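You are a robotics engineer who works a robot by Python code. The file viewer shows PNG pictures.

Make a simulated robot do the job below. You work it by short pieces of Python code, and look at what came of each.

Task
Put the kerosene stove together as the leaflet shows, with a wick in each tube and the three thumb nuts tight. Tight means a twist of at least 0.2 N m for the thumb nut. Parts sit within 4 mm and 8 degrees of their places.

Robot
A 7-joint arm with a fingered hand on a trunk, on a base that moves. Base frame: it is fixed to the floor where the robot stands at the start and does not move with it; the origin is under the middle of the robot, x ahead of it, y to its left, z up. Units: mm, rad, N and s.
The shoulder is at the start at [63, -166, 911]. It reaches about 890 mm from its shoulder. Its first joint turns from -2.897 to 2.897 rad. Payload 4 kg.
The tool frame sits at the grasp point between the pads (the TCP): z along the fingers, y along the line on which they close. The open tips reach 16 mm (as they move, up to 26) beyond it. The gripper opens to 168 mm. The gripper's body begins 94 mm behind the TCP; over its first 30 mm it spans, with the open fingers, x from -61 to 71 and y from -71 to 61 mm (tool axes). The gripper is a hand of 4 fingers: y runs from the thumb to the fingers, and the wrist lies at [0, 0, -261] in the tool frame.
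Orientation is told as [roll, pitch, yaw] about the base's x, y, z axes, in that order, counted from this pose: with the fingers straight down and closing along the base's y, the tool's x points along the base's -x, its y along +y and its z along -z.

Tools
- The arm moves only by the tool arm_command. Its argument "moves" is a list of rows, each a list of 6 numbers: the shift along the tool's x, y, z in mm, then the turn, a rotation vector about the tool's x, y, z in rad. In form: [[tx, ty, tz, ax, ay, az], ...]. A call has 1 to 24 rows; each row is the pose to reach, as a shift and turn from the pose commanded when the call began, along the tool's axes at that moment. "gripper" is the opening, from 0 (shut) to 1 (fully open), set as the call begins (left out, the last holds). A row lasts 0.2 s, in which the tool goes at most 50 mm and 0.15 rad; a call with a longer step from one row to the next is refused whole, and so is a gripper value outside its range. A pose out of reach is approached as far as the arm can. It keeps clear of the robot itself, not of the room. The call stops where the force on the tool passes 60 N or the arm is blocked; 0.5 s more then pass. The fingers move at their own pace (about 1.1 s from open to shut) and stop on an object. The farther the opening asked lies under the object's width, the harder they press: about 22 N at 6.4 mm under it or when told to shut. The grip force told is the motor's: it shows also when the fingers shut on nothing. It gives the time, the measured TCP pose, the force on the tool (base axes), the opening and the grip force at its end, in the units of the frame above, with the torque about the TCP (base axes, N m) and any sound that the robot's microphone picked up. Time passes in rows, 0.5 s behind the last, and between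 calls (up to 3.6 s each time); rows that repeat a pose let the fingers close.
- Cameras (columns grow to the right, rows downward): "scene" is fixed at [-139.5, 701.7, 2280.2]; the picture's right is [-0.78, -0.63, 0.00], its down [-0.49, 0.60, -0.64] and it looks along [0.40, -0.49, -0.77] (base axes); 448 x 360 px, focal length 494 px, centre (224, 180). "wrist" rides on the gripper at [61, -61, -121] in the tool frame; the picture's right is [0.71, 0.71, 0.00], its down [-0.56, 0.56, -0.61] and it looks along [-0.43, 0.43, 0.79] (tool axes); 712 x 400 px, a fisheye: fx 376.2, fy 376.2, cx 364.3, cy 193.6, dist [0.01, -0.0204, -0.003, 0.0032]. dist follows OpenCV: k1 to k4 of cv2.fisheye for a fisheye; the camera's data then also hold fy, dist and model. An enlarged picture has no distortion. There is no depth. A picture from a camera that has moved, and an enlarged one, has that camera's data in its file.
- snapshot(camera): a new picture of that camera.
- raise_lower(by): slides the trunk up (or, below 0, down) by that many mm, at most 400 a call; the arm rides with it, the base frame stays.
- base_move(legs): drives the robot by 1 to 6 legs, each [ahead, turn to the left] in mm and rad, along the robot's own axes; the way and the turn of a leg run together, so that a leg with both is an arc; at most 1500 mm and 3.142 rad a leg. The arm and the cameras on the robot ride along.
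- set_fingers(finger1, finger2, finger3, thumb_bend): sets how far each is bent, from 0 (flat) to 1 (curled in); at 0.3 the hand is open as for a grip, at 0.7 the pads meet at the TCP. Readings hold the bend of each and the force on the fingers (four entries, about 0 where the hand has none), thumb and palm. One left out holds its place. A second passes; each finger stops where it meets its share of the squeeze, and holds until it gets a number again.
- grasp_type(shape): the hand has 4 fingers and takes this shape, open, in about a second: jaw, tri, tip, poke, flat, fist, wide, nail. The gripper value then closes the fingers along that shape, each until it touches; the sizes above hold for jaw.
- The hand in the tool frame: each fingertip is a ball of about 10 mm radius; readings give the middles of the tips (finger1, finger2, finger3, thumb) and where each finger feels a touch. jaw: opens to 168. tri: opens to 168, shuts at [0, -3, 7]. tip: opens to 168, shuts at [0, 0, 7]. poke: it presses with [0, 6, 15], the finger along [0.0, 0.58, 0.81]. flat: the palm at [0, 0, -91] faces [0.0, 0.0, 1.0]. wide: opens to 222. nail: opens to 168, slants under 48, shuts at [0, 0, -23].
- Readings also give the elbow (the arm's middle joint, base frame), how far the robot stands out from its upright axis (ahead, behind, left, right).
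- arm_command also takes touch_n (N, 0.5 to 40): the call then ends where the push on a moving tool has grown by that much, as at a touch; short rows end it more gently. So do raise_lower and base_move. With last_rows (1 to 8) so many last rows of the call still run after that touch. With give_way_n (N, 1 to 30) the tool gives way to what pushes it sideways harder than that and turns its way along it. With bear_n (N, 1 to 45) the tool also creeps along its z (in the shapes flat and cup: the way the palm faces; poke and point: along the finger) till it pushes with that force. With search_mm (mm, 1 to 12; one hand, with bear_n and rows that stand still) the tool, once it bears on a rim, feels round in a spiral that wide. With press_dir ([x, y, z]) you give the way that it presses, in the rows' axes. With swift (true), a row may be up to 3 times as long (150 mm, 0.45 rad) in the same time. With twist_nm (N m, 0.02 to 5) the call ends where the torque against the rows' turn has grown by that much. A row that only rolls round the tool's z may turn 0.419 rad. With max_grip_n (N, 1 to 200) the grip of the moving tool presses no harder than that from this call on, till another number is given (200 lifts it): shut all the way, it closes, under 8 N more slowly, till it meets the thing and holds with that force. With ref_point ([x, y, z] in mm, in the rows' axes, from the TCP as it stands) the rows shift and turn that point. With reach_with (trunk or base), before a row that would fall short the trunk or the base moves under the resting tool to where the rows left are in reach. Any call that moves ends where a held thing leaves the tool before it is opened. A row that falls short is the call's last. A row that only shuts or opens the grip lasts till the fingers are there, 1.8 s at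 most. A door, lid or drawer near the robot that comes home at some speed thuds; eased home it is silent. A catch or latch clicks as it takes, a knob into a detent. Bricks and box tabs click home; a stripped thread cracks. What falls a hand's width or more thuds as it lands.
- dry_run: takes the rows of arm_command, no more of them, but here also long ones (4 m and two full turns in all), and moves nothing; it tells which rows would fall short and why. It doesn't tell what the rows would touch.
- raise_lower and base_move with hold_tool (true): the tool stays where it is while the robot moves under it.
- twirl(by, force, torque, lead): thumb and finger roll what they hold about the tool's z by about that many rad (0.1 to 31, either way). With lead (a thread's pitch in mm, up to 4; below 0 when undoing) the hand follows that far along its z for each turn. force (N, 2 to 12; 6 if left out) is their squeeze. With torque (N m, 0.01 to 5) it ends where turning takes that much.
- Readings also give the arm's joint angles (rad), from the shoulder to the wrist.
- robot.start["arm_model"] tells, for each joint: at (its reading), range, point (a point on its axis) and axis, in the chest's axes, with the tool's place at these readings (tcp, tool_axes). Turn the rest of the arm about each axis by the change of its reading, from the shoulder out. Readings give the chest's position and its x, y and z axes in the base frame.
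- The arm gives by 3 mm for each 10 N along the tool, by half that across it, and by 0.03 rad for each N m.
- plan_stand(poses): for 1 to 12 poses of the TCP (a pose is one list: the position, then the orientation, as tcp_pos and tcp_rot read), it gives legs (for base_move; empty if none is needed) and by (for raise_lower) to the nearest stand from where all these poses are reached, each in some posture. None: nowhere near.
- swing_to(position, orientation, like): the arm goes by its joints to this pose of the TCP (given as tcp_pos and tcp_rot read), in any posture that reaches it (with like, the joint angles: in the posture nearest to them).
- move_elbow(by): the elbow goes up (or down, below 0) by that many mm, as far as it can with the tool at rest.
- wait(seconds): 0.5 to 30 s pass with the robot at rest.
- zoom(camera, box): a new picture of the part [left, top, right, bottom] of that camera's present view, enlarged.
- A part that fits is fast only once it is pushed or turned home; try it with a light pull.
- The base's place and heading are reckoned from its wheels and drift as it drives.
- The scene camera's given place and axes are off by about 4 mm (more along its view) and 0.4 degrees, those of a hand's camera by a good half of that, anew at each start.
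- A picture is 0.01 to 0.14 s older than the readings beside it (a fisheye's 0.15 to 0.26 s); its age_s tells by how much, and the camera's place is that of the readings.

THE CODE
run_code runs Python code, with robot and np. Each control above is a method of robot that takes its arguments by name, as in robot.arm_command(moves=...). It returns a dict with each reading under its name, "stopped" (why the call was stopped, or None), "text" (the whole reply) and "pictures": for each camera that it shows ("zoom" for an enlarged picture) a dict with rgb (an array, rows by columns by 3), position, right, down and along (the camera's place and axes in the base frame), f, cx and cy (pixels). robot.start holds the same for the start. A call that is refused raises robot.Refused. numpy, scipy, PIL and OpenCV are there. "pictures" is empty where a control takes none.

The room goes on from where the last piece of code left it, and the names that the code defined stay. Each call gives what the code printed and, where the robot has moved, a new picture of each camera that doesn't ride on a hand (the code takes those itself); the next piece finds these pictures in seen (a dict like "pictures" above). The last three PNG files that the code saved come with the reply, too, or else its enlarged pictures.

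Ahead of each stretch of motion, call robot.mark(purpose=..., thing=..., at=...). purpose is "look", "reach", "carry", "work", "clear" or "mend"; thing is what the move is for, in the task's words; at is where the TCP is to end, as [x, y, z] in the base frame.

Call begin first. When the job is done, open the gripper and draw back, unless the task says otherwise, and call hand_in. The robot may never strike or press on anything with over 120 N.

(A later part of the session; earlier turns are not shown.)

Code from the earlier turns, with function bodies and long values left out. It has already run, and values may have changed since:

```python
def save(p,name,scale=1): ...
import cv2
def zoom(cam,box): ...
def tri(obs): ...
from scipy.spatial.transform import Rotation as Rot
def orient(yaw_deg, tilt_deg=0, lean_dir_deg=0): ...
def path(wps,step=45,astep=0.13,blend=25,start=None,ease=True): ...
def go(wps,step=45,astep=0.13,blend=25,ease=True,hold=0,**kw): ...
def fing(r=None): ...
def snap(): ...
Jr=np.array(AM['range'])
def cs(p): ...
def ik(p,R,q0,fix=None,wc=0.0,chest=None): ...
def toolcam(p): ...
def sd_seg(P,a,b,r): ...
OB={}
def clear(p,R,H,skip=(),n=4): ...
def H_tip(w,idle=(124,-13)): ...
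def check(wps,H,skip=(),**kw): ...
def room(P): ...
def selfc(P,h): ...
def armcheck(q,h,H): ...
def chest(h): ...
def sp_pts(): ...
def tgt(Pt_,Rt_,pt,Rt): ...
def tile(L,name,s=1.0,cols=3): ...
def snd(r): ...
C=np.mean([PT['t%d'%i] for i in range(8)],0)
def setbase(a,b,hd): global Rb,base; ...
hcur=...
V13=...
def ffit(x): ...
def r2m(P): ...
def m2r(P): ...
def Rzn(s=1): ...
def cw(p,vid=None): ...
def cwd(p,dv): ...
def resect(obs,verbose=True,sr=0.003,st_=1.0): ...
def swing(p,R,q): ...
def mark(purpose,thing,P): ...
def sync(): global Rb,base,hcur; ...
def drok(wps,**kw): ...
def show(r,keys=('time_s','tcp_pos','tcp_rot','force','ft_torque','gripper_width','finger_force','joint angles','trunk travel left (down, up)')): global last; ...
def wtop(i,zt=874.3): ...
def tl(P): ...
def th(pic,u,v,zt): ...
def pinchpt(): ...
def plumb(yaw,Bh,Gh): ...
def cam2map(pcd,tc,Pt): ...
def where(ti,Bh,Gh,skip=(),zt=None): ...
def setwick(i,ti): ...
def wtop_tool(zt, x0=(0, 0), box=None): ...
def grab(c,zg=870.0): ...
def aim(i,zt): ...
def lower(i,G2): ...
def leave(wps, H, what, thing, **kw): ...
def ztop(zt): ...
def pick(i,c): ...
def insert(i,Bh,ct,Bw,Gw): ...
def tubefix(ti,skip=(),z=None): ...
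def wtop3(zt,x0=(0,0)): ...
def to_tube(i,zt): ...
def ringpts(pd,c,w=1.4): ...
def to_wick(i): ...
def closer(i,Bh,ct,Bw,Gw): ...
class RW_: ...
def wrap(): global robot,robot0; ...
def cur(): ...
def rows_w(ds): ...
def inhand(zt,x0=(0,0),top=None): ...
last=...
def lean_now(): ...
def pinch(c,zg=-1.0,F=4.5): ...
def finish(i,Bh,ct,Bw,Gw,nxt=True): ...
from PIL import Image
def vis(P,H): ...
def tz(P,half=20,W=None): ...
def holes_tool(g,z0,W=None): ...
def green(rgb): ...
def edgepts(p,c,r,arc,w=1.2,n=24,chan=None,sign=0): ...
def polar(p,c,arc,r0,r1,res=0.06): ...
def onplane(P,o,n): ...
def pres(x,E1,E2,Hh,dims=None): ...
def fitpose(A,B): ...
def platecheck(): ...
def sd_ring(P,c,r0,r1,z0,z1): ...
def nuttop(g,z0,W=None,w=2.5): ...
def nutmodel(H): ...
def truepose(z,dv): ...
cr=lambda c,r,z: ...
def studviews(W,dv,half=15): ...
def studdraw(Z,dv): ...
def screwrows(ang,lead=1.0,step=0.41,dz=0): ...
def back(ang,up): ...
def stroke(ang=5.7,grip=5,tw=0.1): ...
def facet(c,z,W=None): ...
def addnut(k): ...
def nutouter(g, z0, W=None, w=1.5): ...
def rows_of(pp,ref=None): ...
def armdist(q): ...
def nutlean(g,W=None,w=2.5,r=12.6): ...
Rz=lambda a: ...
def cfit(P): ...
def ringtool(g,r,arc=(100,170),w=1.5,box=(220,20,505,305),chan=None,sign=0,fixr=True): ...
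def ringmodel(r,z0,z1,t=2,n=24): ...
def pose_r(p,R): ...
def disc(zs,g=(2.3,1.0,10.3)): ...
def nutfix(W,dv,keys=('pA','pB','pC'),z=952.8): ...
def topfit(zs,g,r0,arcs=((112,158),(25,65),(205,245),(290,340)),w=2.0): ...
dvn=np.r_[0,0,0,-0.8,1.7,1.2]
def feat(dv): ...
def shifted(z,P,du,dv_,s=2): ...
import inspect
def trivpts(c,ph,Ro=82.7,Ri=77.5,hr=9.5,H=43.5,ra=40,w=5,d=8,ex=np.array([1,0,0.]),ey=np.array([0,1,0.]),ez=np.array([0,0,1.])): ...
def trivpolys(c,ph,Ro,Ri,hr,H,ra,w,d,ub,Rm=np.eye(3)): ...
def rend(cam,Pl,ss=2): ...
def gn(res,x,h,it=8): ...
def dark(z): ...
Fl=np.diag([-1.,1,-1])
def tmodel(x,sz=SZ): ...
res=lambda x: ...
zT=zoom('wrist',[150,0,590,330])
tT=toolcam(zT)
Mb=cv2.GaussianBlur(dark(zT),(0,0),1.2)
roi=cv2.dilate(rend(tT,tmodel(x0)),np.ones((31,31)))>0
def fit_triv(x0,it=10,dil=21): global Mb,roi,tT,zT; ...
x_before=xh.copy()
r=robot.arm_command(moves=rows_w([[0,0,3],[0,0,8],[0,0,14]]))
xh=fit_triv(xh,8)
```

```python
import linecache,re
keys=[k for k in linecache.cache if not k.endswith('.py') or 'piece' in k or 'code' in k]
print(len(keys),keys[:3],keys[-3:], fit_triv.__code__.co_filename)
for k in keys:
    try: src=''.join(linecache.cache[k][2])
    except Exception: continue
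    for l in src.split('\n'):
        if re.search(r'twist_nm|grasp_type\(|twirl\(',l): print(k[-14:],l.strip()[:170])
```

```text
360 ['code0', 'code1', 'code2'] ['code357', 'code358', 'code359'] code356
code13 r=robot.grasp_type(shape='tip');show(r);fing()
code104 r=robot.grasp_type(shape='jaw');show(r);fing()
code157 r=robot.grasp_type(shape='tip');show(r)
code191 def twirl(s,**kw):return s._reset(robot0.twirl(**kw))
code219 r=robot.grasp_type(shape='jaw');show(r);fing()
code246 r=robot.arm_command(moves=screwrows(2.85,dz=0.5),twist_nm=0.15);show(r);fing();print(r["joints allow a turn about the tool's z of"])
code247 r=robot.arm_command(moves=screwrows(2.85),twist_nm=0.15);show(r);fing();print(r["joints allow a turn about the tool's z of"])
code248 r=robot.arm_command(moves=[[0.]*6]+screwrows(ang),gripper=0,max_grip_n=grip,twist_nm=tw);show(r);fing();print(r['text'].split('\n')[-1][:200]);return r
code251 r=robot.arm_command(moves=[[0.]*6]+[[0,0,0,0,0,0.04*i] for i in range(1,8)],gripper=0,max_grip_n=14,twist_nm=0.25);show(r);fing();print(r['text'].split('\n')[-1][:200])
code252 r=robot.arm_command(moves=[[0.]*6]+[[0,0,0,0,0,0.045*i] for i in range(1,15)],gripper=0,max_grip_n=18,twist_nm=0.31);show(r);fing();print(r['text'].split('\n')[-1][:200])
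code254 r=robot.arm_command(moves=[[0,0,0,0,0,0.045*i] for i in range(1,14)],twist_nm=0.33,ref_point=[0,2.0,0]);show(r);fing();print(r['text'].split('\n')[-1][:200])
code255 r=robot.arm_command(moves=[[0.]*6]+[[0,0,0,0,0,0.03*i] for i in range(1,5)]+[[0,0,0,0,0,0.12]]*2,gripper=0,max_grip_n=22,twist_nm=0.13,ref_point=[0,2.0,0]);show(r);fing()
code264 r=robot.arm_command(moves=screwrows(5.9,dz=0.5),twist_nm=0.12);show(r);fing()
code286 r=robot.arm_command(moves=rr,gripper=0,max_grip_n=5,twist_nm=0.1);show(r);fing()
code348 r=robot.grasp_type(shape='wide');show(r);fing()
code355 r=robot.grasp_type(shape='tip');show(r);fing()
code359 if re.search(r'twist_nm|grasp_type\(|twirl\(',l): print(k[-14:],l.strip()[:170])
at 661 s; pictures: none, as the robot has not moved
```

```python
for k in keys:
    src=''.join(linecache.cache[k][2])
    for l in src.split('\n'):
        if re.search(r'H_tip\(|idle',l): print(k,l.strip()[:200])
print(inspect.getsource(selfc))
S=robot.snapshot(camera='scene')['pictures']['scene']
zS3=zoom('scene',[150,220,230,300]);save(zS3,'o1.png',2.5)
save(V13['W'],'o2.png',2)
```

```text
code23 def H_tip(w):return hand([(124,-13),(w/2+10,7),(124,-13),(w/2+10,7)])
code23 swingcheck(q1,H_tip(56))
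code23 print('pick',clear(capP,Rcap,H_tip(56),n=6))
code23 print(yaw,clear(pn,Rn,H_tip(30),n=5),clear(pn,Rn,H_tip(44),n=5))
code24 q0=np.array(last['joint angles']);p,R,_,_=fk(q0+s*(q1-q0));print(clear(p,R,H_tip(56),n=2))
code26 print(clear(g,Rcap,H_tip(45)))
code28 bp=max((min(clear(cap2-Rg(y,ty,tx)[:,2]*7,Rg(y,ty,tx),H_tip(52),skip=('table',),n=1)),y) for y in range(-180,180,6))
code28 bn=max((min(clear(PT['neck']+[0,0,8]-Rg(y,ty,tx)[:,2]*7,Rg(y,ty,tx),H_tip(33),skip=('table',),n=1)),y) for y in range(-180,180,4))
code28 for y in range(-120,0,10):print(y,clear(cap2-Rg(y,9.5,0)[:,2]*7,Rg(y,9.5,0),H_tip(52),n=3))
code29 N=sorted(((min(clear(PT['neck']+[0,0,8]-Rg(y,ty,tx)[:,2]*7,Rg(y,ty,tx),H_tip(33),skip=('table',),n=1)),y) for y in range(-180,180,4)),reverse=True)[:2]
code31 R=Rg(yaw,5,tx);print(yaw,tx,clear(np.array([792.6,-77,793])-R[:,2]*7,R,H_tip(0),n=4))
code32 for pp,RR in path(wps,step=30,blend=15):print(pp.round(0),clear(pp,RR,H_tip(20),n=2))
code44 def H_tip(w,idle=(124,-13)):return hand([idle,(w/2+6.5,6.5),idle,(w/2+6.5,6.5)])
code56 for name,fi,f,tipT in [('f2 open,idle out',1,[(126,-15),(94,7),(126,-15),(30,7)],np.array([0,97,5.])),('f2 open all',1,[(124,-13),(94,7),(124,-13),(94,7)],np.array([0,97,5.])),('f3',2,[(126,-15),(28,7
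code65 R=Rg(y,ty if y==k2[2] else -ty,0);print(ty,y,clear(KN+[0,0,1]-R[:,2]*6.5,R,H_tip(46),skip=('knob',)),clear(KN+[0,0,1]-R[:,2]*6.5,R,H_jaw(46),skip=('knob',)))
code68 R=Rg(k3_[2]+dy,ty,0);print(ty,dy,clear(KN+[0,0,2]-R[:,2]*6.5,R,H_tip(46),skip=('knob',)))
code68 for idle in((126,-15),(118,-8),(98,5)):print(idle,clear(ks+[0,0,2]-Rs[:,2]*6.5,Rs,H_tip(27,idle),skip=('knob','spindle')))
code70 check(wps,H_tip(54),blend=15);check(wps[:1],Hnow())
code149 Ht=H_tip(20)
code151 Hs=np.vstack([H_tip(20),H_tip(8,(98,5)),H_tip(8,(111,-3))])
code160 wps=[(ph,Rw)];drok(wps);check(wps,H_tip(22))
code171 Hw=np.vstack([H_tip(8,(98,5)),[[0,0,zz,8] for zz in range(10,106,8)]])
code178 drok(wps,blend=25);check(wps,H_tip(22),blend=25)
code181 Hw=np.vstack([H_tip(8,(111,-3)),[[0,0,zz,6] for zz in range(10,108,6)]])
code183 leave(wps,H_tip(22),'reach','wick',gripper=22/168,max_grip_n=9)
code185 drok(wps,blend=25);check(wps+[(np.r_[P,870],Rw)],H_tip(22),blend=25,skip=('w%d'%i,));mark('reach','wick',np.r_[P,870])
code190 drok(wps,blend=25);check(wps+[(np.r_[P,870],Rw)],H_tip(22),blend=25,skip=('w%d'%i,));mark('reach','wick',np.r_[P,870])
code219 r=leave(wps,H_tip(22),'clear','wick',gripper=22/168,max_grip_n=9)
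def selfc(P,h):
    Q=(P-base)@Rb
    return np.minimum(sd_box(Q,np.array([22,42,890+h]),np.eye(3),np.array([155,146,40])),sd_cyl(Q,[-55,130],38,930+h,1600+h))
at 661 s; pictures: o1.png, o2.png
```

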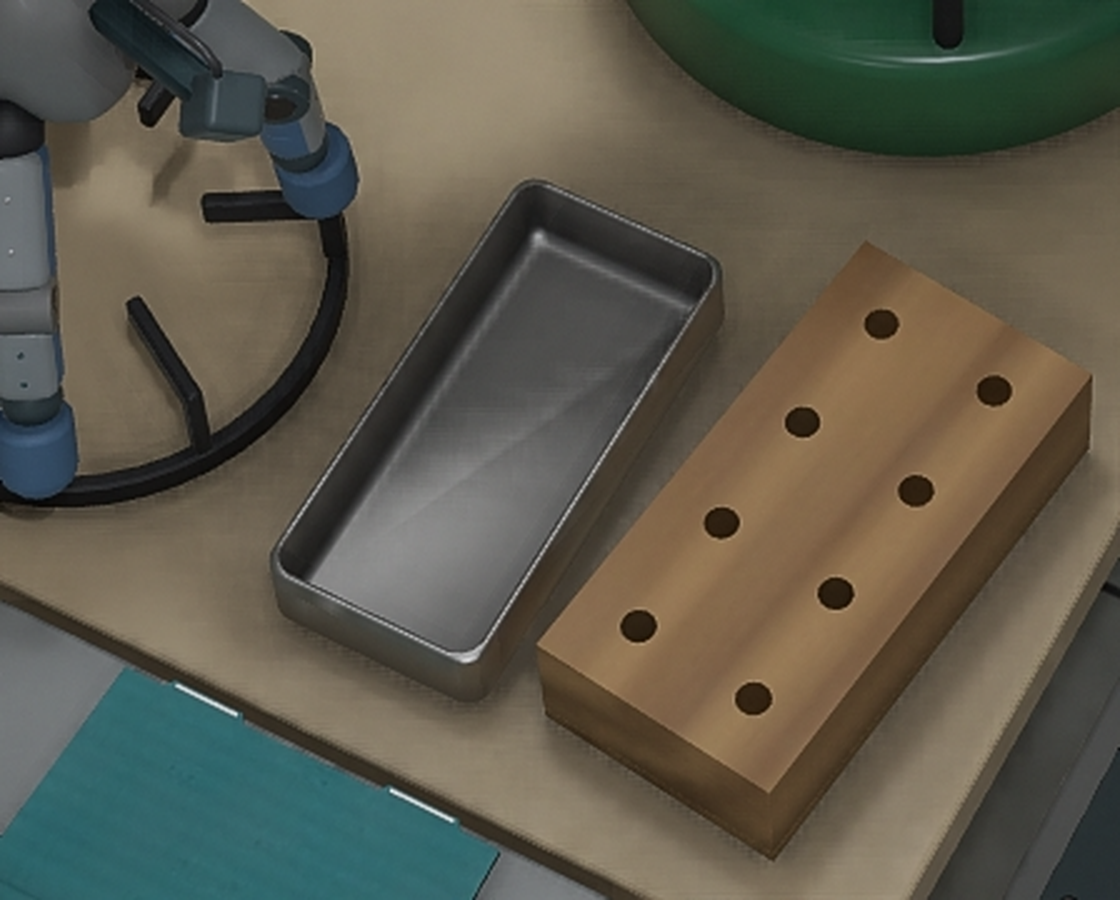

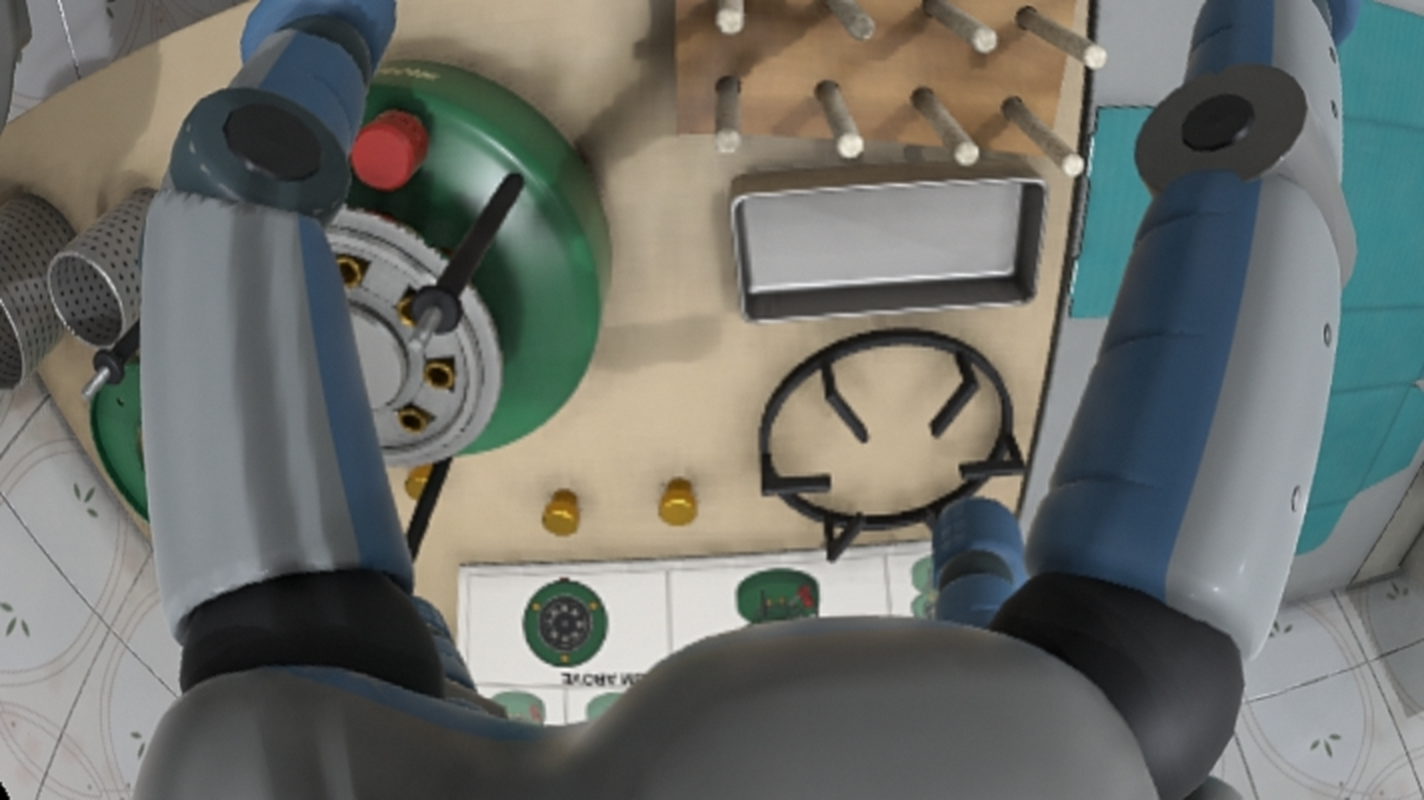

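```python
c3=cs(zS3);cW=cw(V13['W'])
TR=[]
for a_,b_ in(((530,180),(748,320)),((718,262),(733,198)),((473,660),(1045,180)),((272,560),(1033,300))):
    X,e=tri([(c3,a_[0]/2.5,a_[1]/2.5),(cW,b_[0]/2,b_[1]/2)]);TR.append(X);print(X,e)
TR=np.array(TR);hz=TR[:,2].mean()
def sd_tray(P):
    d=[]
    for i in range(4):d.append(sd_seg(P,np.r_[TR[i,:2],hz-2],np.r_[TR[(i+1)%4,:2],hz-2],3))
    return np.min(d,0)
OB['tray']=sd_tray
zT=zoom('wrist',[150,0,590,330]);tT=toolcam(zT);Mb=cv2.GaussianBlur(dark(zT),(0,0),1.2)
x0=x_before+[0,0,19.5,0,0,0];roi=cv2.dilate(rend(tT,tmodel(x0)),np.ones((25,25)))>0;roi[445:,440:]=False;roi[:200,:160]=False
xh=gn(res,x0,np.ones(6)*0.25,12);print(xh,np.abs(res(xh)).mean())
pt,Rt=truepose(zT,dvn);TC=pt+Rt@xh[:3];phT=np.degrees(np.arctan2(-Rt[1,0],-Rt[0,0]))+xh[3];print(TC,phT,pt-cur()[0])
rr_=rend(tT,tmodel(xh));M=dark(zT);tile([zT,(np.stack([rr_,M,M],-1)*255).astype(np.uint8)],'o1.png',1.0,2)
def grip_pose(c,ph,gam=8.0,dep=4.5):
    e=np.array([np.cos(np.radians(ph+180)),np.sin(np.radians(ph+180)),0]);R=orient(ph-90,gam,ph+180)
    mid=np.asarray(c,float)+e*61.6+[0,0,42.2-dep-29*np.tan(np.radians(gam))]
    return mid-R[:,2]*6.7,R
pg,Rg=grip_pose(np.r_[TC[:2],760.5],phT);ps,Rs=grip_pose(np.r_[C[:2],927.8],43.73)
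for nm,(pp,RR) in(('table',(pg,Rg)),('stove',(ps,Rs))):
    print(nm,pp,[(pp+RR@np.array(v)).round(1) for v in([0,29,6.7],[0,-29,6.7])])
    for H_ in(H_tip(54),H_tip(42,(98,5))):print('  ',clear(pp,RR,H_,n=5))
q=np.array(last['joint angles'])
for pp,RR in path([(pg,Rg),(pg+[0,0,120],Rg),(np.r_[pg[:2]+[-15,-30],1030],Rg),(np.r_[ps[:2],1030],Rs),(ps,Rs)],step=50):
    q,e=ik(pp,RR,q,chest=chest(hcur));print(pp.round(0),q.round(2),round(e,1),armcheck(q,hcur,H_tip(42,(98,5))))
print(Jr.T)
```

```text
[569.02  50.1  789.84] [0.2, 0.2]
[502.84  34.45 788.59] [0.6, 0.6]
[469.04 185.16 787.91] [0.3, 0.3]
[536.82 200.27 790.25] [0.3, 0.3]
[ 0.52 -3.41 65.76 90.1   0.45 -0.01] 0.07124277
tracker reset
[668.28 154.27 759.68] 42.30525067308125 [-0.83  1.55  0.76]
table [622.04 112.18 800.76] [array([644. , 132.1, 798.2]), array([601.5,  93.5, 790.1])]
   [(14.8, 'tray'), (16.5, 'table'), (59.8, 'plate'), (77.6, 'block'), (79.3, 'tank')]
   [(3.8, 'tray'), (17.2, 'table'), (59.8, 'plate'), (82.0, 'tank'), (91.1, 'block')]
stove [ 514.61 -178.76  968.06] [array([ 536. , -158.3,  965.5]), array([ 494.5, -198. ,  957.4])]
   [(5.2, 'sleeveI'), (7.1, 'sleeveO'), (16.8, 'drumS'), (17.5, 'plate'), (26.6, 'NpB')]
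   [(6.1, 'sleeveO'), (9.1, 'sleeveI'), (11.1, 'drumS'), (17.6, 'plate'), (25.6, 'NpB')]
[653. 139. 816.] [ 0.43 -1.41  0.85  1.44  0.04  0.8   0.45] 0.0 {'room': 33, 'things': 21, 'self': 246}
[623. 113. 818.] [ 0.55 -1.62  0.75  1.64  0.09  0.63  0.5 ] 0.0 {'room': 33, 'things': 18, 'self': 197}
[622. 112. 865.] [ 0.55 -1.62  0.64  1.64  0.1   0.74  0.48] 0.0 {'room': 80, 'things': 36, 'self': 203}
[622. 111. 912.] [ 0.55 -1.62  0.54  1.61  0.11  0.86  0.47] 0.0 {'room': 127, 'things': 35, 'self': 212}
[617. 102. 958.] [ 0.55 -1.63  0.44  1.6   0.13  0.97  0.45] 0.0 {'room': 173, 'things': 36, 'self': 213}
[ 611.   90. 1003.] [ 0.55 -1.64  0.34  1.59  0.16  1.09  0.43] 0.0 {'room': 176, 'things': 36, 'self': 220}
[ 599.   58. 1030.] [ 0.6  -1.71  0.23  1.65  0.19  1.14  0.42] 0.0 {'room': 176, 'things': 42, 'self': 214}
[ 583.   14. 1030.] [ 0.7  -1.81  0.11  1.8   0.17  1.11  0.43] 0.0 {'room': 176, 'things': 55, 'self': 192}
[ 567.  -31. 1030.] [ 0.79 -1.9  -0.01  1.94  0.17  1.09  0.43] 0.0 {'room': 176, 'things': 57, 'self': 170}
[ 551.  -75. 1030.] [ 0.88 -1.98 -0.14  2.08  0.16  1.08  0.43] 0.0 {'room': 169, 'things': 57, 'self': 141}
[ 536. -119. 1030.] [ 0.96 -2.06 -0.27  2.2   0.16  1.09  0.42] 0.0 {'room': 133, 'things': 58, 'self': 121}
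[ 520. -164. 1029.] [ 1.06 -2.13 -0.4   2.31  0.16  1.11  0.39] 0.0 {'room': 94, 'things': 55, 'self': 106}
[ 515. -179.  989.] [ 1.09 -2.14 -0.4   2.45  0.12  0.96  0.41] 0.0 {'room': 92, 'things': 23, 'self': 68}
[ 515. -179.  968.] [ 1.09 -2.14 -0.36  2.51  0.11  0.87  0.43] 0.0 {'room': 101, 'things': 6, 'self': 52}
[[-2.86 -2.36 -1.47  0.03 -1.47 -2.01 -3.  ]
 [ 2.86  2.36  2.06  2.57  1.47  2.01  3.  ]]
at 661 s; pictures: o1.png
```

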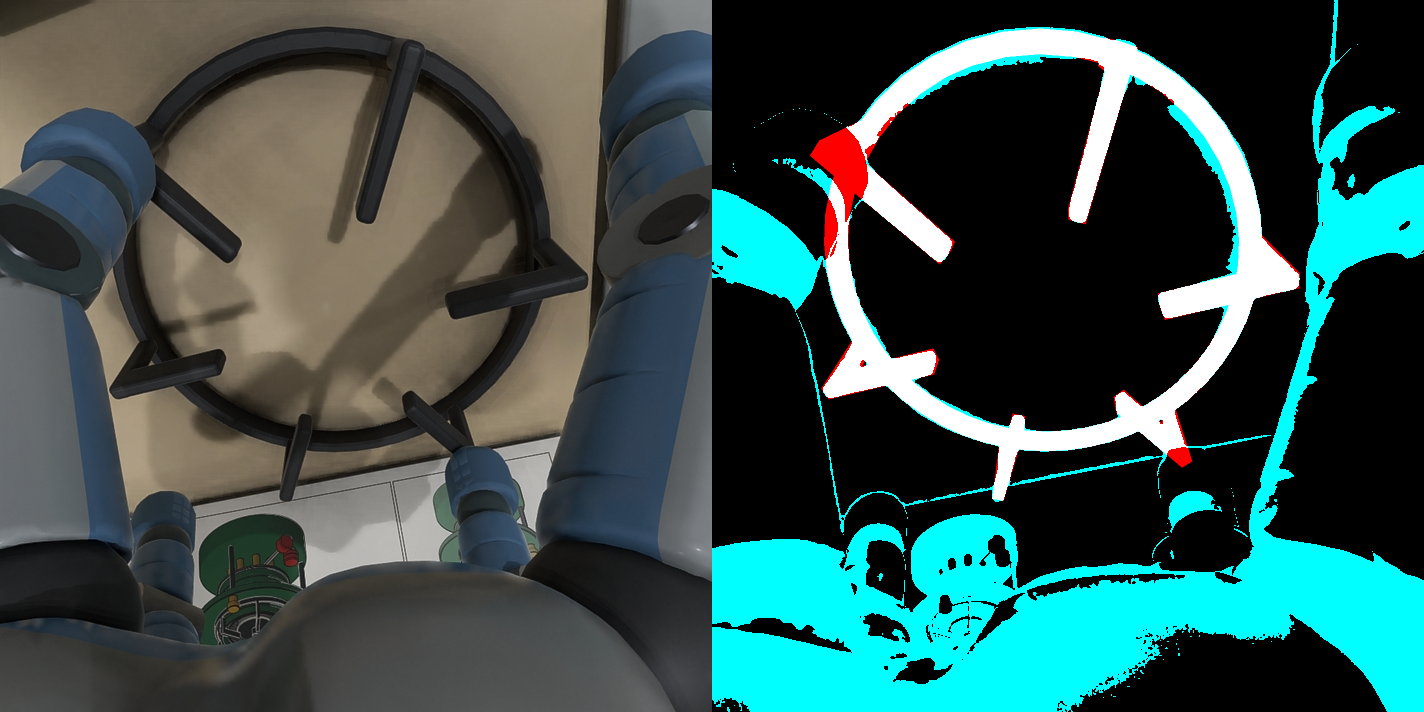

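```python
wrap();p,R=cur()
off=np.array([-2.3,2.4,1.3])   # true camera-tool origin minus reading, from the last free poses
off=0.5*(off+np.array([-0.83,1.55,0.76]))
Tg=pg-Rg@np.array([1.6,0.1,1.0])-off
wps=[(np.r_[Tg[:2]+Rg[:2,2]*-30,834],Rg),(Tg,Rg)]
mark('mend','pan support',Tg)
r=robot.arm_command(moves=rows_w([[0,0,8],[0,0,14]]),gripper=140/168);show(r);fing()
drok(wps,blend=12,step=25);check(wps,H_tip(58),blend=12)
r=go(wps,blend=12,step=22,gripper=57/168,hold=1);fing()
W=snap();save(W,'o2.png',1.5)
```

```text
stopped: stopped in row 2: the held thing left the tool; the commande | time_s=662.7 tcp_po=[667.5, 154.5, 830.3] tcp_ro=[-0.003, 0.004, -0.831] force=[0.3, 0.0, -0.2] ft_tor=[-0.01, 0.01, 0.0] grippe=134.5 finger=0.0 joint =[0.34, -1.272, 0.885, 1.309, -0.005, 0.948, 0.424] trunk =[-576.0, 14.0]
{'gripper_width': 134.5, 'finger_force': 0.0, 'shape': 'tip', 'bend': [0.1, 0.39, 0.1, 0.38], 'finger forces': [0.0, 0.0, 0.0, 0.0, 0.0, 0.1], 'fingertips': [[118.4, -0.7, -7.9], [-0.3, 73.6, 7.5], [-118.4, 1.1, -7.9], [-0.2, -76.1, 7.2]]}
[('tray', (14.9, [625.0, 109.0, 801.0])), ('table', (50.6, [648.0, 132.0, 832.0]))]
stopped: None | time_s=664.5 tcp_po=[621.2, 110.2, 800.6] tcp_ro=[0.131, -0.002, -0.83] force=[-0.1, -0.3, 0.5] ft_tor=[-0.02, -0.01, 0.02] grippe=54.9 finger=0.1 joint =[0.536, -1.593, 0.778, 1.651, 0.084, 0.599, 0.49] trunk =[-576.0, 14.0]
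{'gripper_width': 54.9, 'finger_force': 0.1, 'shape': 'tip', 'bend': [0.05, 0.57, 0.05, 0.57], 'finger forces': [0.0, 0.0, 0.0, 0.0, 0.0, 0.1], 'fingertips': [[123.5, -0.5, -12.9], [-0.1, 37.0, 6.1], [-123.7, 0.1, -12.8], [0.3, -37.9, 7.4]]}
at 665 s; pictures: scene, o2.png
```

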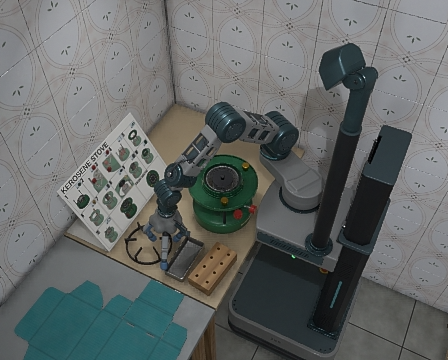

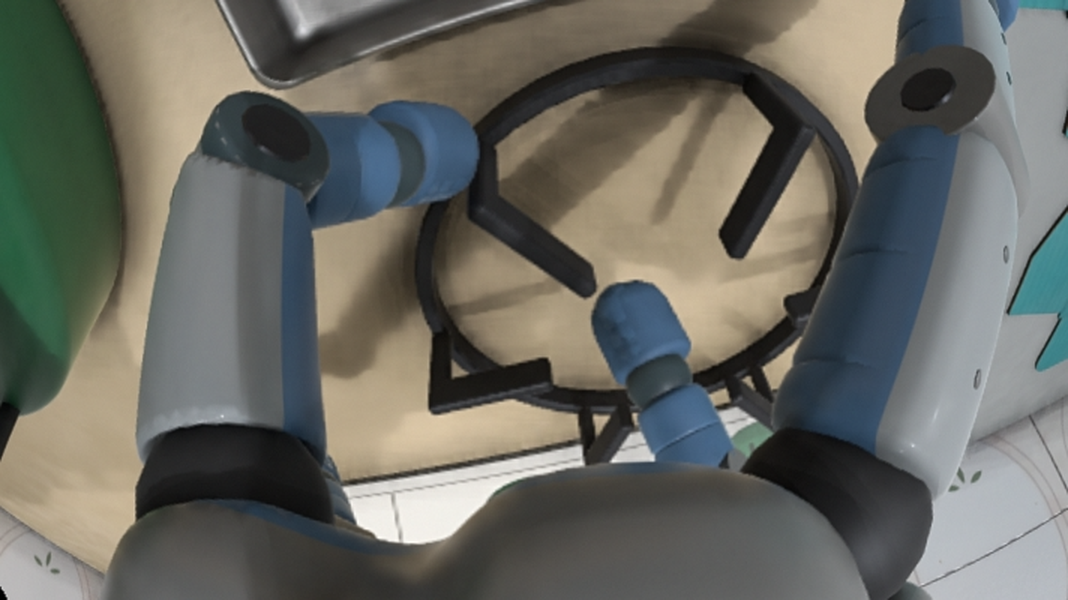

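```python
def occl(z):
    # pixels of the hand itself (bluish or light grey), grown a little
    im=cv2.GaussianBlur(z['rgb'].astype(np.float32),(0,0),1.0)
    m=((im[...,2]-im[...,0]>16)).astype(np.uint8);return cv2.dilate(cv2.morphologyEx(m,cv2.MORPH_OPEN,np.ones((3,3))),np.ones((9,9)))>0
def Rtv(x):return Rot.from_rotvec(np.radians([x[4],x[5],0])).as_matrix()@Fl
def tpt(x,r_,k,z_):return x[:3]+Rtv(x)@[r_*np.cos(np.radians(x[3]+k)),r_*np.sin(np.radians(x[3]+k)),z_]
BOX=[260,10,590,320]
def fit2(x0,it=10,dil=21,mask=None):
    global tT,Mb,roi,zT
    zT=zoom('wrist',BOX);tT=toolcam(zT);M=dark(zT);Mb=cv2.GaussianBlur(M,(0,0),1.2);x=np.array(x0,float)
    for d_,i_ in((dil,it),(11,4)):
        roi=(cv2.dilate(rend(tT,tmodel(x)),np.ones((d_,d_)))>0)&~occl(zT)
        if mask is not None:roi&=~mask
        x=gn(res,x,np.ones(6)*0.25,i_)
    print('triv',x,round(float(np.abs(res(x)).mean()),3),'inner end top',tpt(x,41,180,42.2),'outer top',tpt(x,82.3,180,42.2))
    rr_=rend(tT,tmodel(x));tile([zT,(np.stack([rr_,M*roi,M],-1)*255).astype(np.uint8)],'o1.png',1.0,2);return x
zT=zoom('wrist',BOX);pt,Rt=truepose(zT,dvn);up=Rt.T@np.array([0,0,1.])
x0=np.r_[Rt.T@(np.r_[TC[:2],760.5]-pt),90,np.degrees(np.arcsin(up[1])),-np.degrees(np.arcsin(up[0]))];print(x0,Rtv(x0)[:,2],up)
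Image.fromarray(np.where(rend(toolcam(zT),tmodel(x0))[...,None]>0.5,zT['rgb']//2+np.array([100,0,0],np.uint8),zT['rgb'])).resize((1068,1068)).save('o2.png')
```

```text
[ 2.82 57.14 50.92 90.    7.51  0.19] [-0.    0.13 -0.99] [-0.    0.13 -0.99]
at 665 s; pictures: o2.png
```

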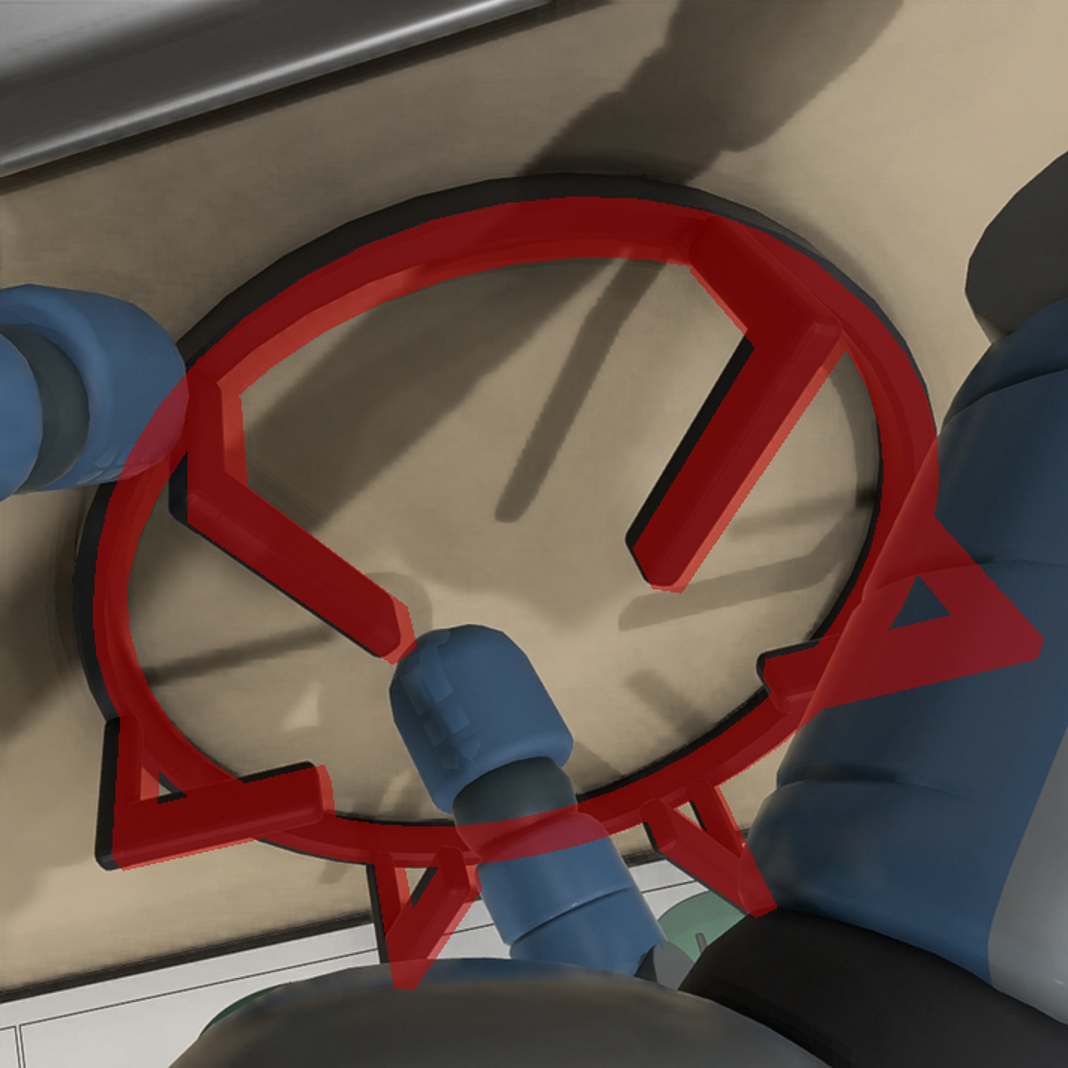

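```python
MK=np.zeros((712,712),np.uint8)
for poly in([(0,700),(160,690),(300,636),(480,634),(470,600),(520,500),(590,380),(625,290),(640,150),(712,90),(712,712),(0,712)],[(0,185),(70,195),(128,245),(125,300),(60,335),(0,340)],[(258,470),(280,418),(335,412),(385,490),(395,540),(450,640),(340,640),(300,550)]):cv2.fillPoly(MK,[np.array(poly)],1)
MK=MK>0
xh=fit2(x0+[0,-3,0,0,0,0],12,31,MK)
```

```text
triv [ 3.43 52.46 48.59 89.94  8.01  0.05] 0.058 inner end top [ 3.43 17.74  1.09] outer top [  3.47 -23.16  -4.66]
at 665 s; pictures: o1.png
```

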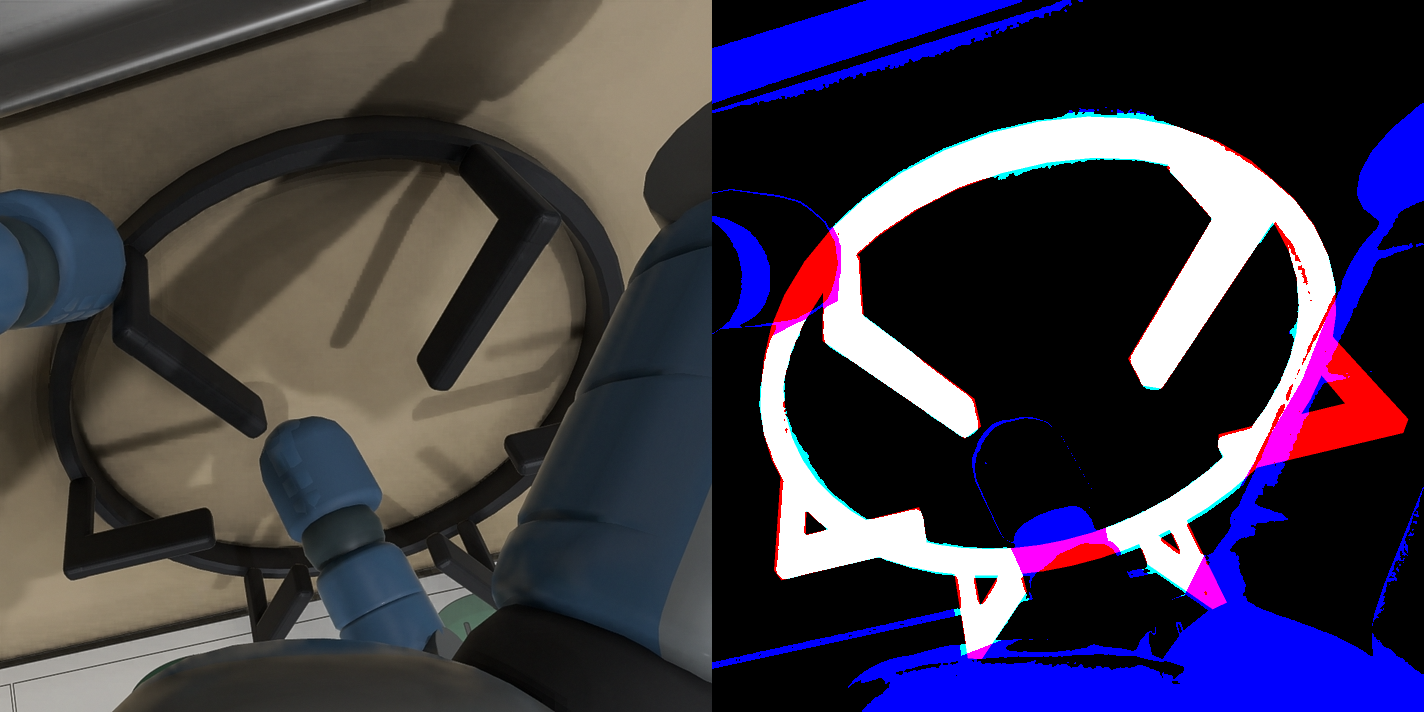

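```python
wrap()
r=robot.arm_command(moves=[[2.1,-4.1,0,0,0,0]]);show(r)
xh=fit2(xh+[-2.1,4.1,0,0,0,0],8,21,MK)
e_=Rtv(xh)@[0,1,0];u_=Rtv(xh)[:,2]
bi=tpt(xh,33,180,42.2);bo=tpt(xh,90.3,180,42.2);di=(7.7-bi[2])/-u_[2];do=(7.7-bo[2])/-u_[2];print(di,do,bi-di*u_,bo-do*u_)
mid=(bi-di*u_+bo-do*u_)/2
if abs(mid[0]-1.3)<1.0 and abs(mid[1])<1.8:
    r=robot.arm_command(moves=[[0.]*6]*3,gripper=0.0,max_grip_n=18);show(r);fing()
    W=snap();save(W,'o2.png',1.5)
```

```text
stopped: None | time_s=665.1 tcp_po=[618.0, 110.2, 801.7] tcp_ro=[0.133, -0.001, -0.83] force=[-0.2, 0.8, 0.8] ft_tor=[-0.03, 0.01, -0.01] grippe=55.2 finger=0.0 joint =[0.538, -1.604, 0.773, 1.662, 0.086, 0.593, 0.499] trunk =[-576.0, 14.0]
triv [ 1.68 55.16 49.15 89.9   7.92 -0.01] 0.059 inner end top [ 1.76 20.36  1.71] outer top [  1.84 -20.54  -3.98]
4.937031340998097 12.90546940595724 [ 1.75 27.61  7.7 ] [  1.85 -30.25   7.7 ]
stopped: None | time_s=667.0 tcp_po=[616.7, 109.6, 800.7] tcp_ro=[0.129, -0.001, -0.83] force=[0.0, -0.5, -0.7] ft_tor=[0.03, 0.06, -0.02] grippe=40.0 finger=17.7 joint =[0.538, -1.604, 0.775, 1.662, 0.084, 0.593, 0.499] trunk =[-576.0, 14.0]
{'gripper_width': 40.0, 'finger_force': 17.7, 'shape': 'tip', 'bend': [0.23, 0.61, 0.23, 0.61], 'finger forces': [0.4, 16.9, 0.1, 0.0, 17.3, 0.0], 'fingertips': [[103.2, 0.1, 2.3], [-0.5, 29.1, 6.5], [-102.4, 0.3, 3.2], [0.0, -27.7, 6.4]], 'touch': [[104.7, -3.8, 9.4], [0.6, 23.3, 5.3], None, [0.6, -20.8, 6.9]]}
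at 667 s; pictures: scene, o1.png, o2.png
```

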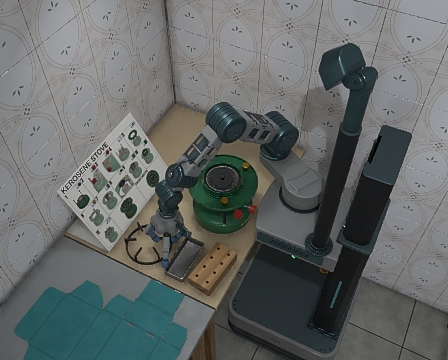

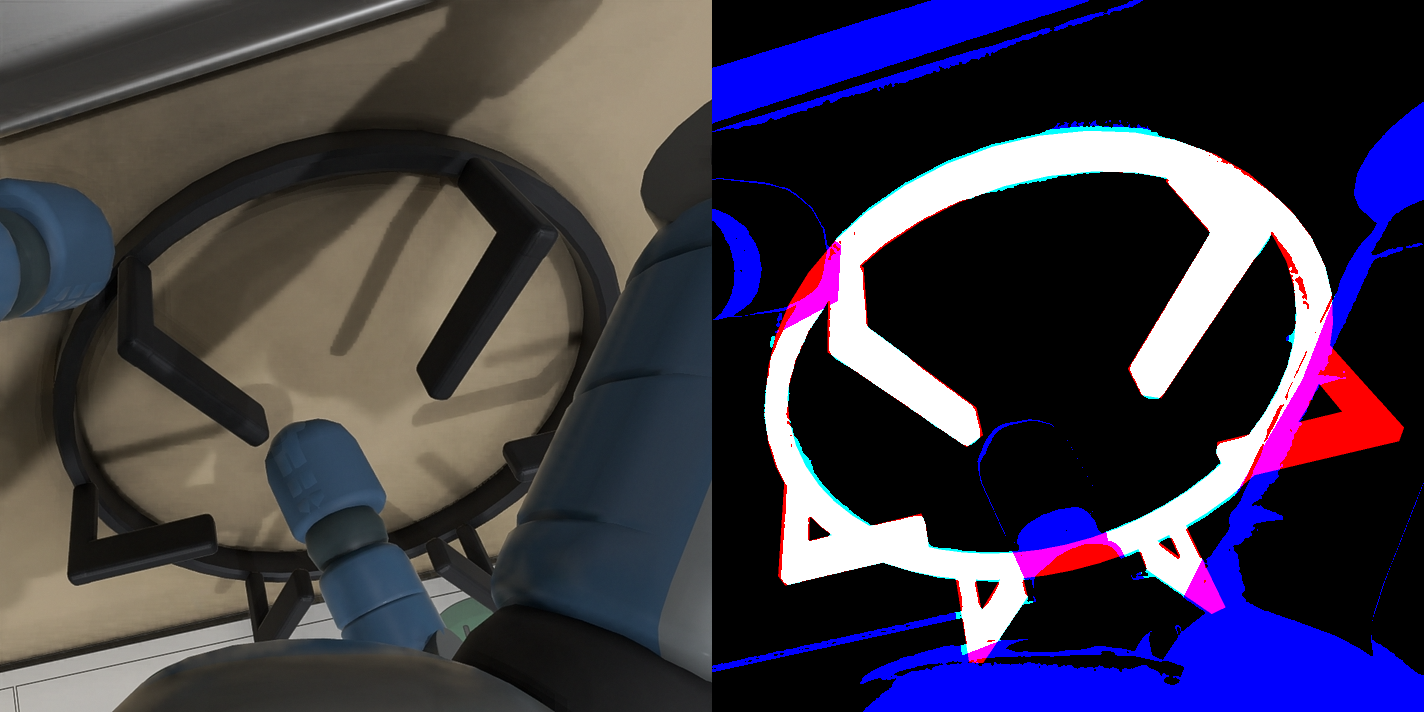

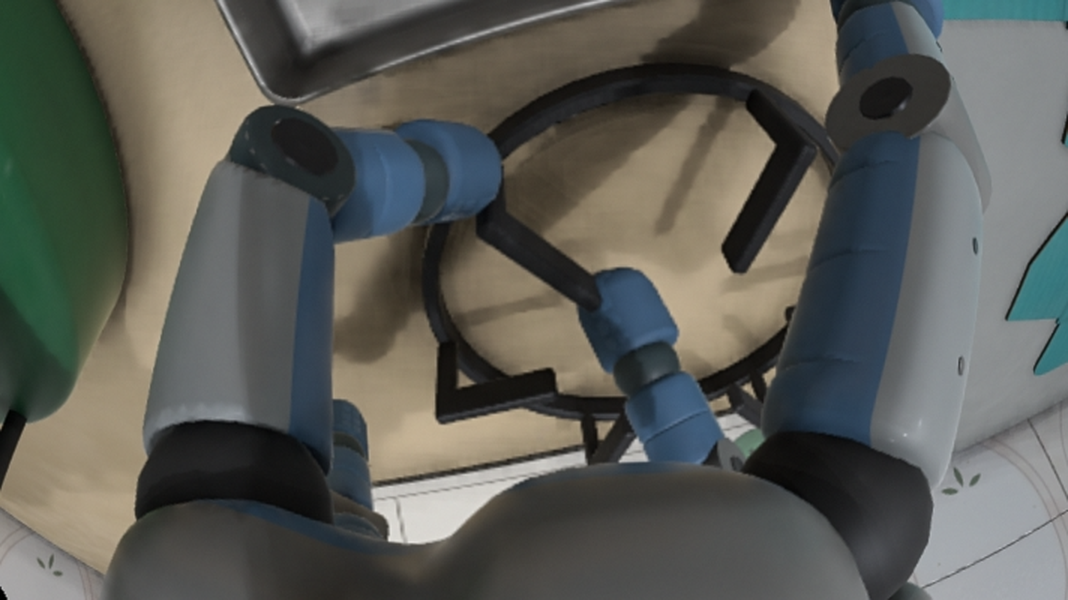

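```python
MK=np.zeros((712,712),np.uint8)
for poly in([(0,700),(160,690),(300,636),(455,634),(455,600),(500,490),(560,370),(585,270),(575,150),(640,60),(712,40),(712,712),(0,712)],[(0,215),(110,215),(165,275),(160,335),(90,375),(0,380)],[(235,460),(255,405),(315,400),(365,470),(380,530),(440,640),(330,640),(280,550)]):cv2.fillPoly(MK,[np.array(poly)],1)
MK=MK>0
x_before=fit2(xh+[0,1.5,0,0,0,0],8,21,MK);Image.open('o1.png').save('o2.png')
mark('carry','pan support',ps)
r=robot.arm_command(moves=rows_w([[0,0,3],[0,0,8],[0,0,15],[0,0,15]]));show(r);fing();print(r['text'].split('\n')[-1])
xh=fit2(x_before,12,31,MK)
```

```text
triv [ 1.46 56.97 48.3  90.05  7.89  0.18] 0.052 inner end top [ 1.28 22.15  0.88] outer top [  1.24 -18.76  -4.79]
stopped: None | time_s=668.4 tcp_po=[616.9, 108.5, 817.0] tcp_ro=[0.125, -0.003, -0.829] force=[-0.7, -0.7, -4.2] ft_tor=[-0.19, 0.16, 0.02] grippe=39.1 finger=18.4 joint =[0.536, -1.6, 0.735, 1.665, 0.084, 0.634, 0.497] trunk =[-576.0, 14.0]
{'gripper_width': 39.1, 'finger_force': 18.4, 'shape': 'tip', 'bend': [0.26, 0.6, 0.27, 0.61], 'finger forces': [0.0, 17.1, 0.0, 0.0, 16.9, 0.0], 'fingertips': [[98.0, -0.5, 4.7], [-0.2, 29.4, 7.3], [-96.3, 0.3, 5.2], [0.0, -27.7, 6.4]], 'touch': [None, [-0.6, 22.7, 6.0], None, [0.6, -19.9, 7.0]]}
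stops so far: 2
triv [ 2.25 55.66 50.78 90.16 10.37  1.12] 0.056 inner end top [ 1.24 22.93  1.9 ] outer top [  1.06 -17.7   -5.53]
at 668 s; pictures: scene, o2.png, o1.png
```

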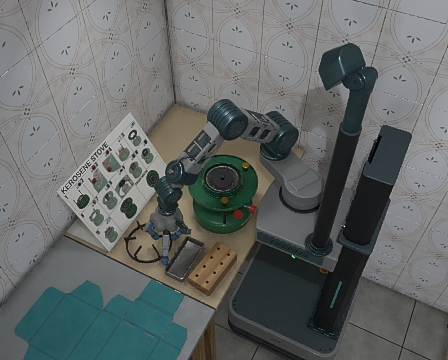

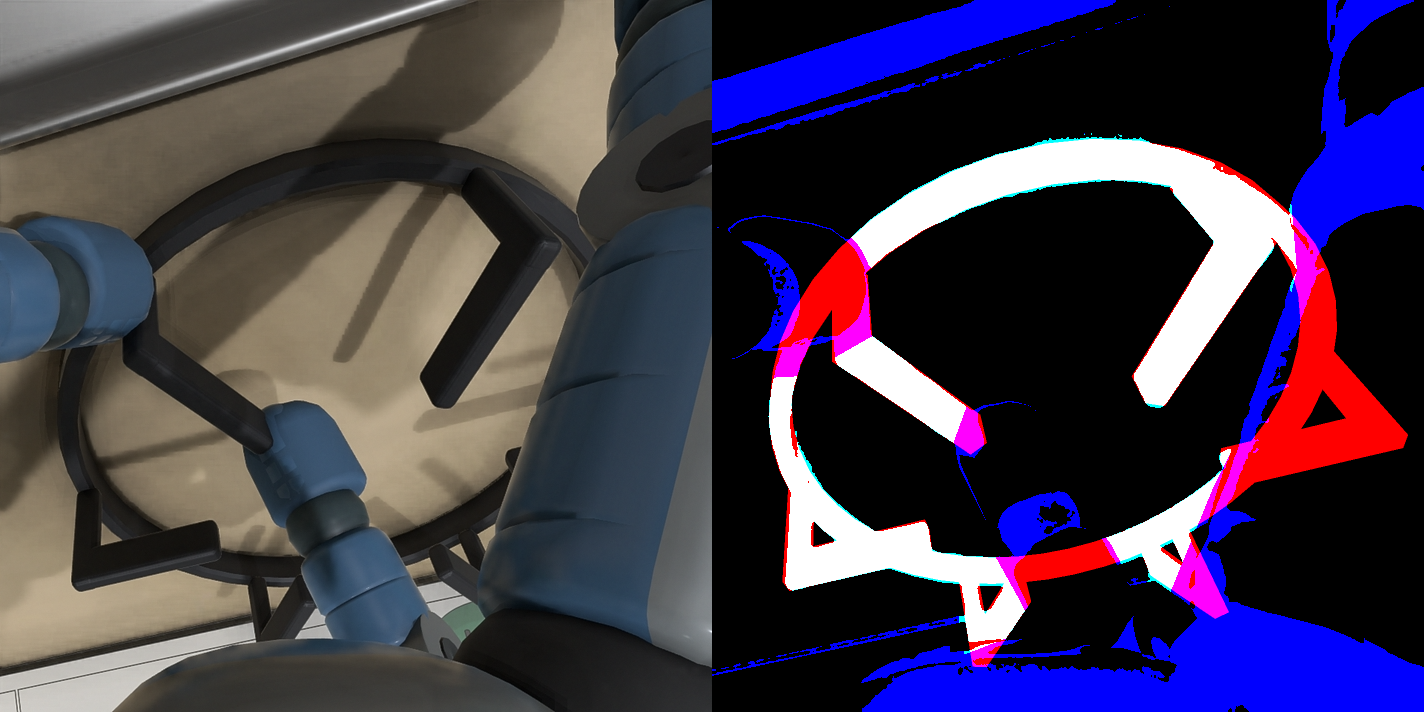

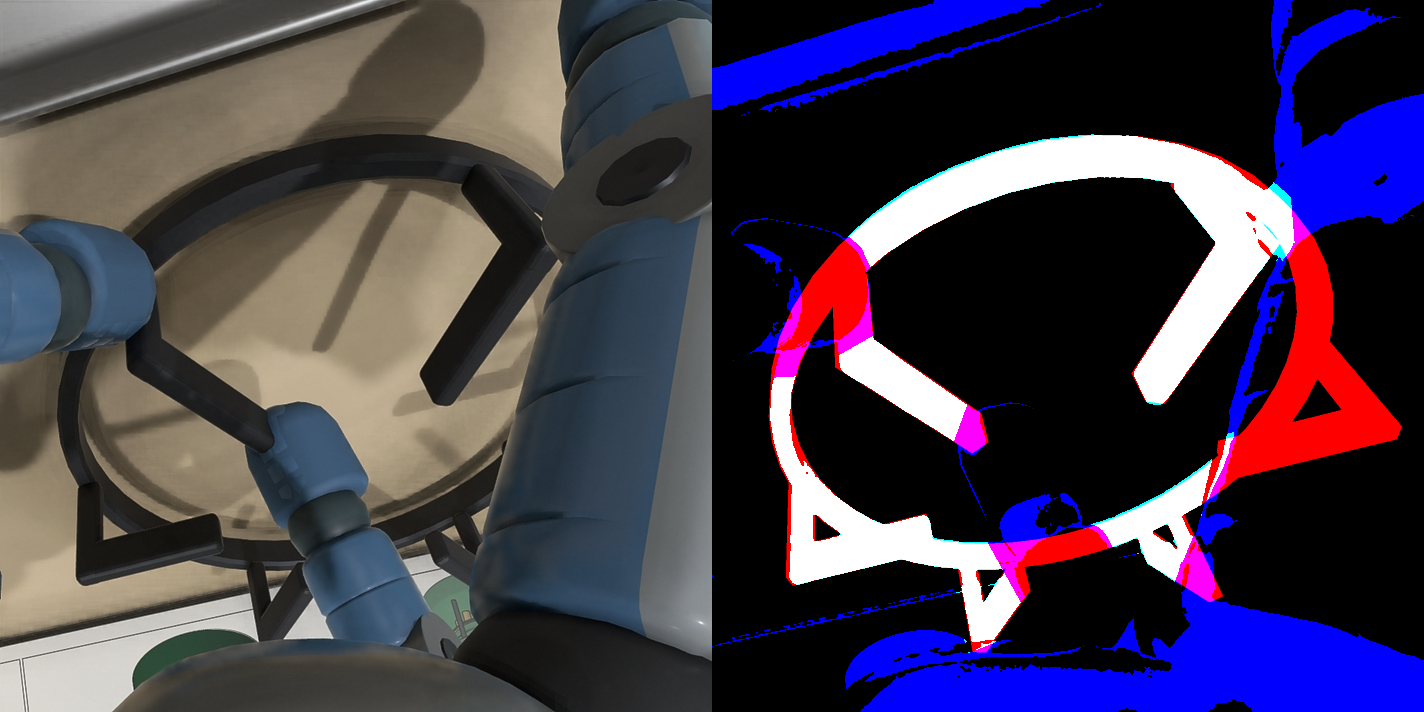

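```python
cv2.fillPoly(MK8:=MK.astype(np.uint8),[np.array([(430,640),(480,490),(535,270),(530,200),(560,100),(560,0),(712,0),(712,712)])],1);MK=MK8>0
x1=fit2(xh,4,15,MK)
r=robot.arm_command(moves=[[0.]*6]*4,max_grip_n=23);show(r);fing();print(r.get('mean force'))
xh=fit2(x1,6,15,MK)
```

```text
triv [ 2.11 55.63 51.09 90.12 10.65  1.04] 0.041 inner end top [ 1.19 23.13  2.05] outer top [  1.03 -17.45  -5.58]
stopped: None | time_s=669.3 tcp_po=[617.1, 108.8, 817.5] tcp_ro=[0.134, -0.005, -0.827] force=[-0.9, 0.8, -3.4] ft_tor=[-0.17, 0.17, 0.01] grippe=39.1 finger=21.7 joint =[0.539, -1.609, 0.731, 1.672, 0.091, 0.623, 0.497] trunk =[-576.0, 14.0]
{'gripper_width': 39.1, 'finger_force': 21.7, 'shape': 'tip', 'bend': [0.26, 0.6, 0.27, 0.61], 'finger forces': [0.0, 20.5, 0.0, 0.0, 20.4, 0.0], 'fingertips': [[98.0, -0.5, 4.7], [-0.2, 29.4, 7.3], [-96.3, 0.3, 5.2], [0.0, -27.7, 6.4]], 'touch': [None, [0.2, 24.3, 6.1], None, [0.6, -19.6, 7.2]]}
[-0.06, 0.1, -3.3]
triv [ 2.25 55.77 50.75 90.11 10.2   1.19] 0.041 inner end top [ 1.23 22.89  1.97] outer top [  1.08 -17.75  -5.34]
at 669 s; pictures: scene, o1.png
```

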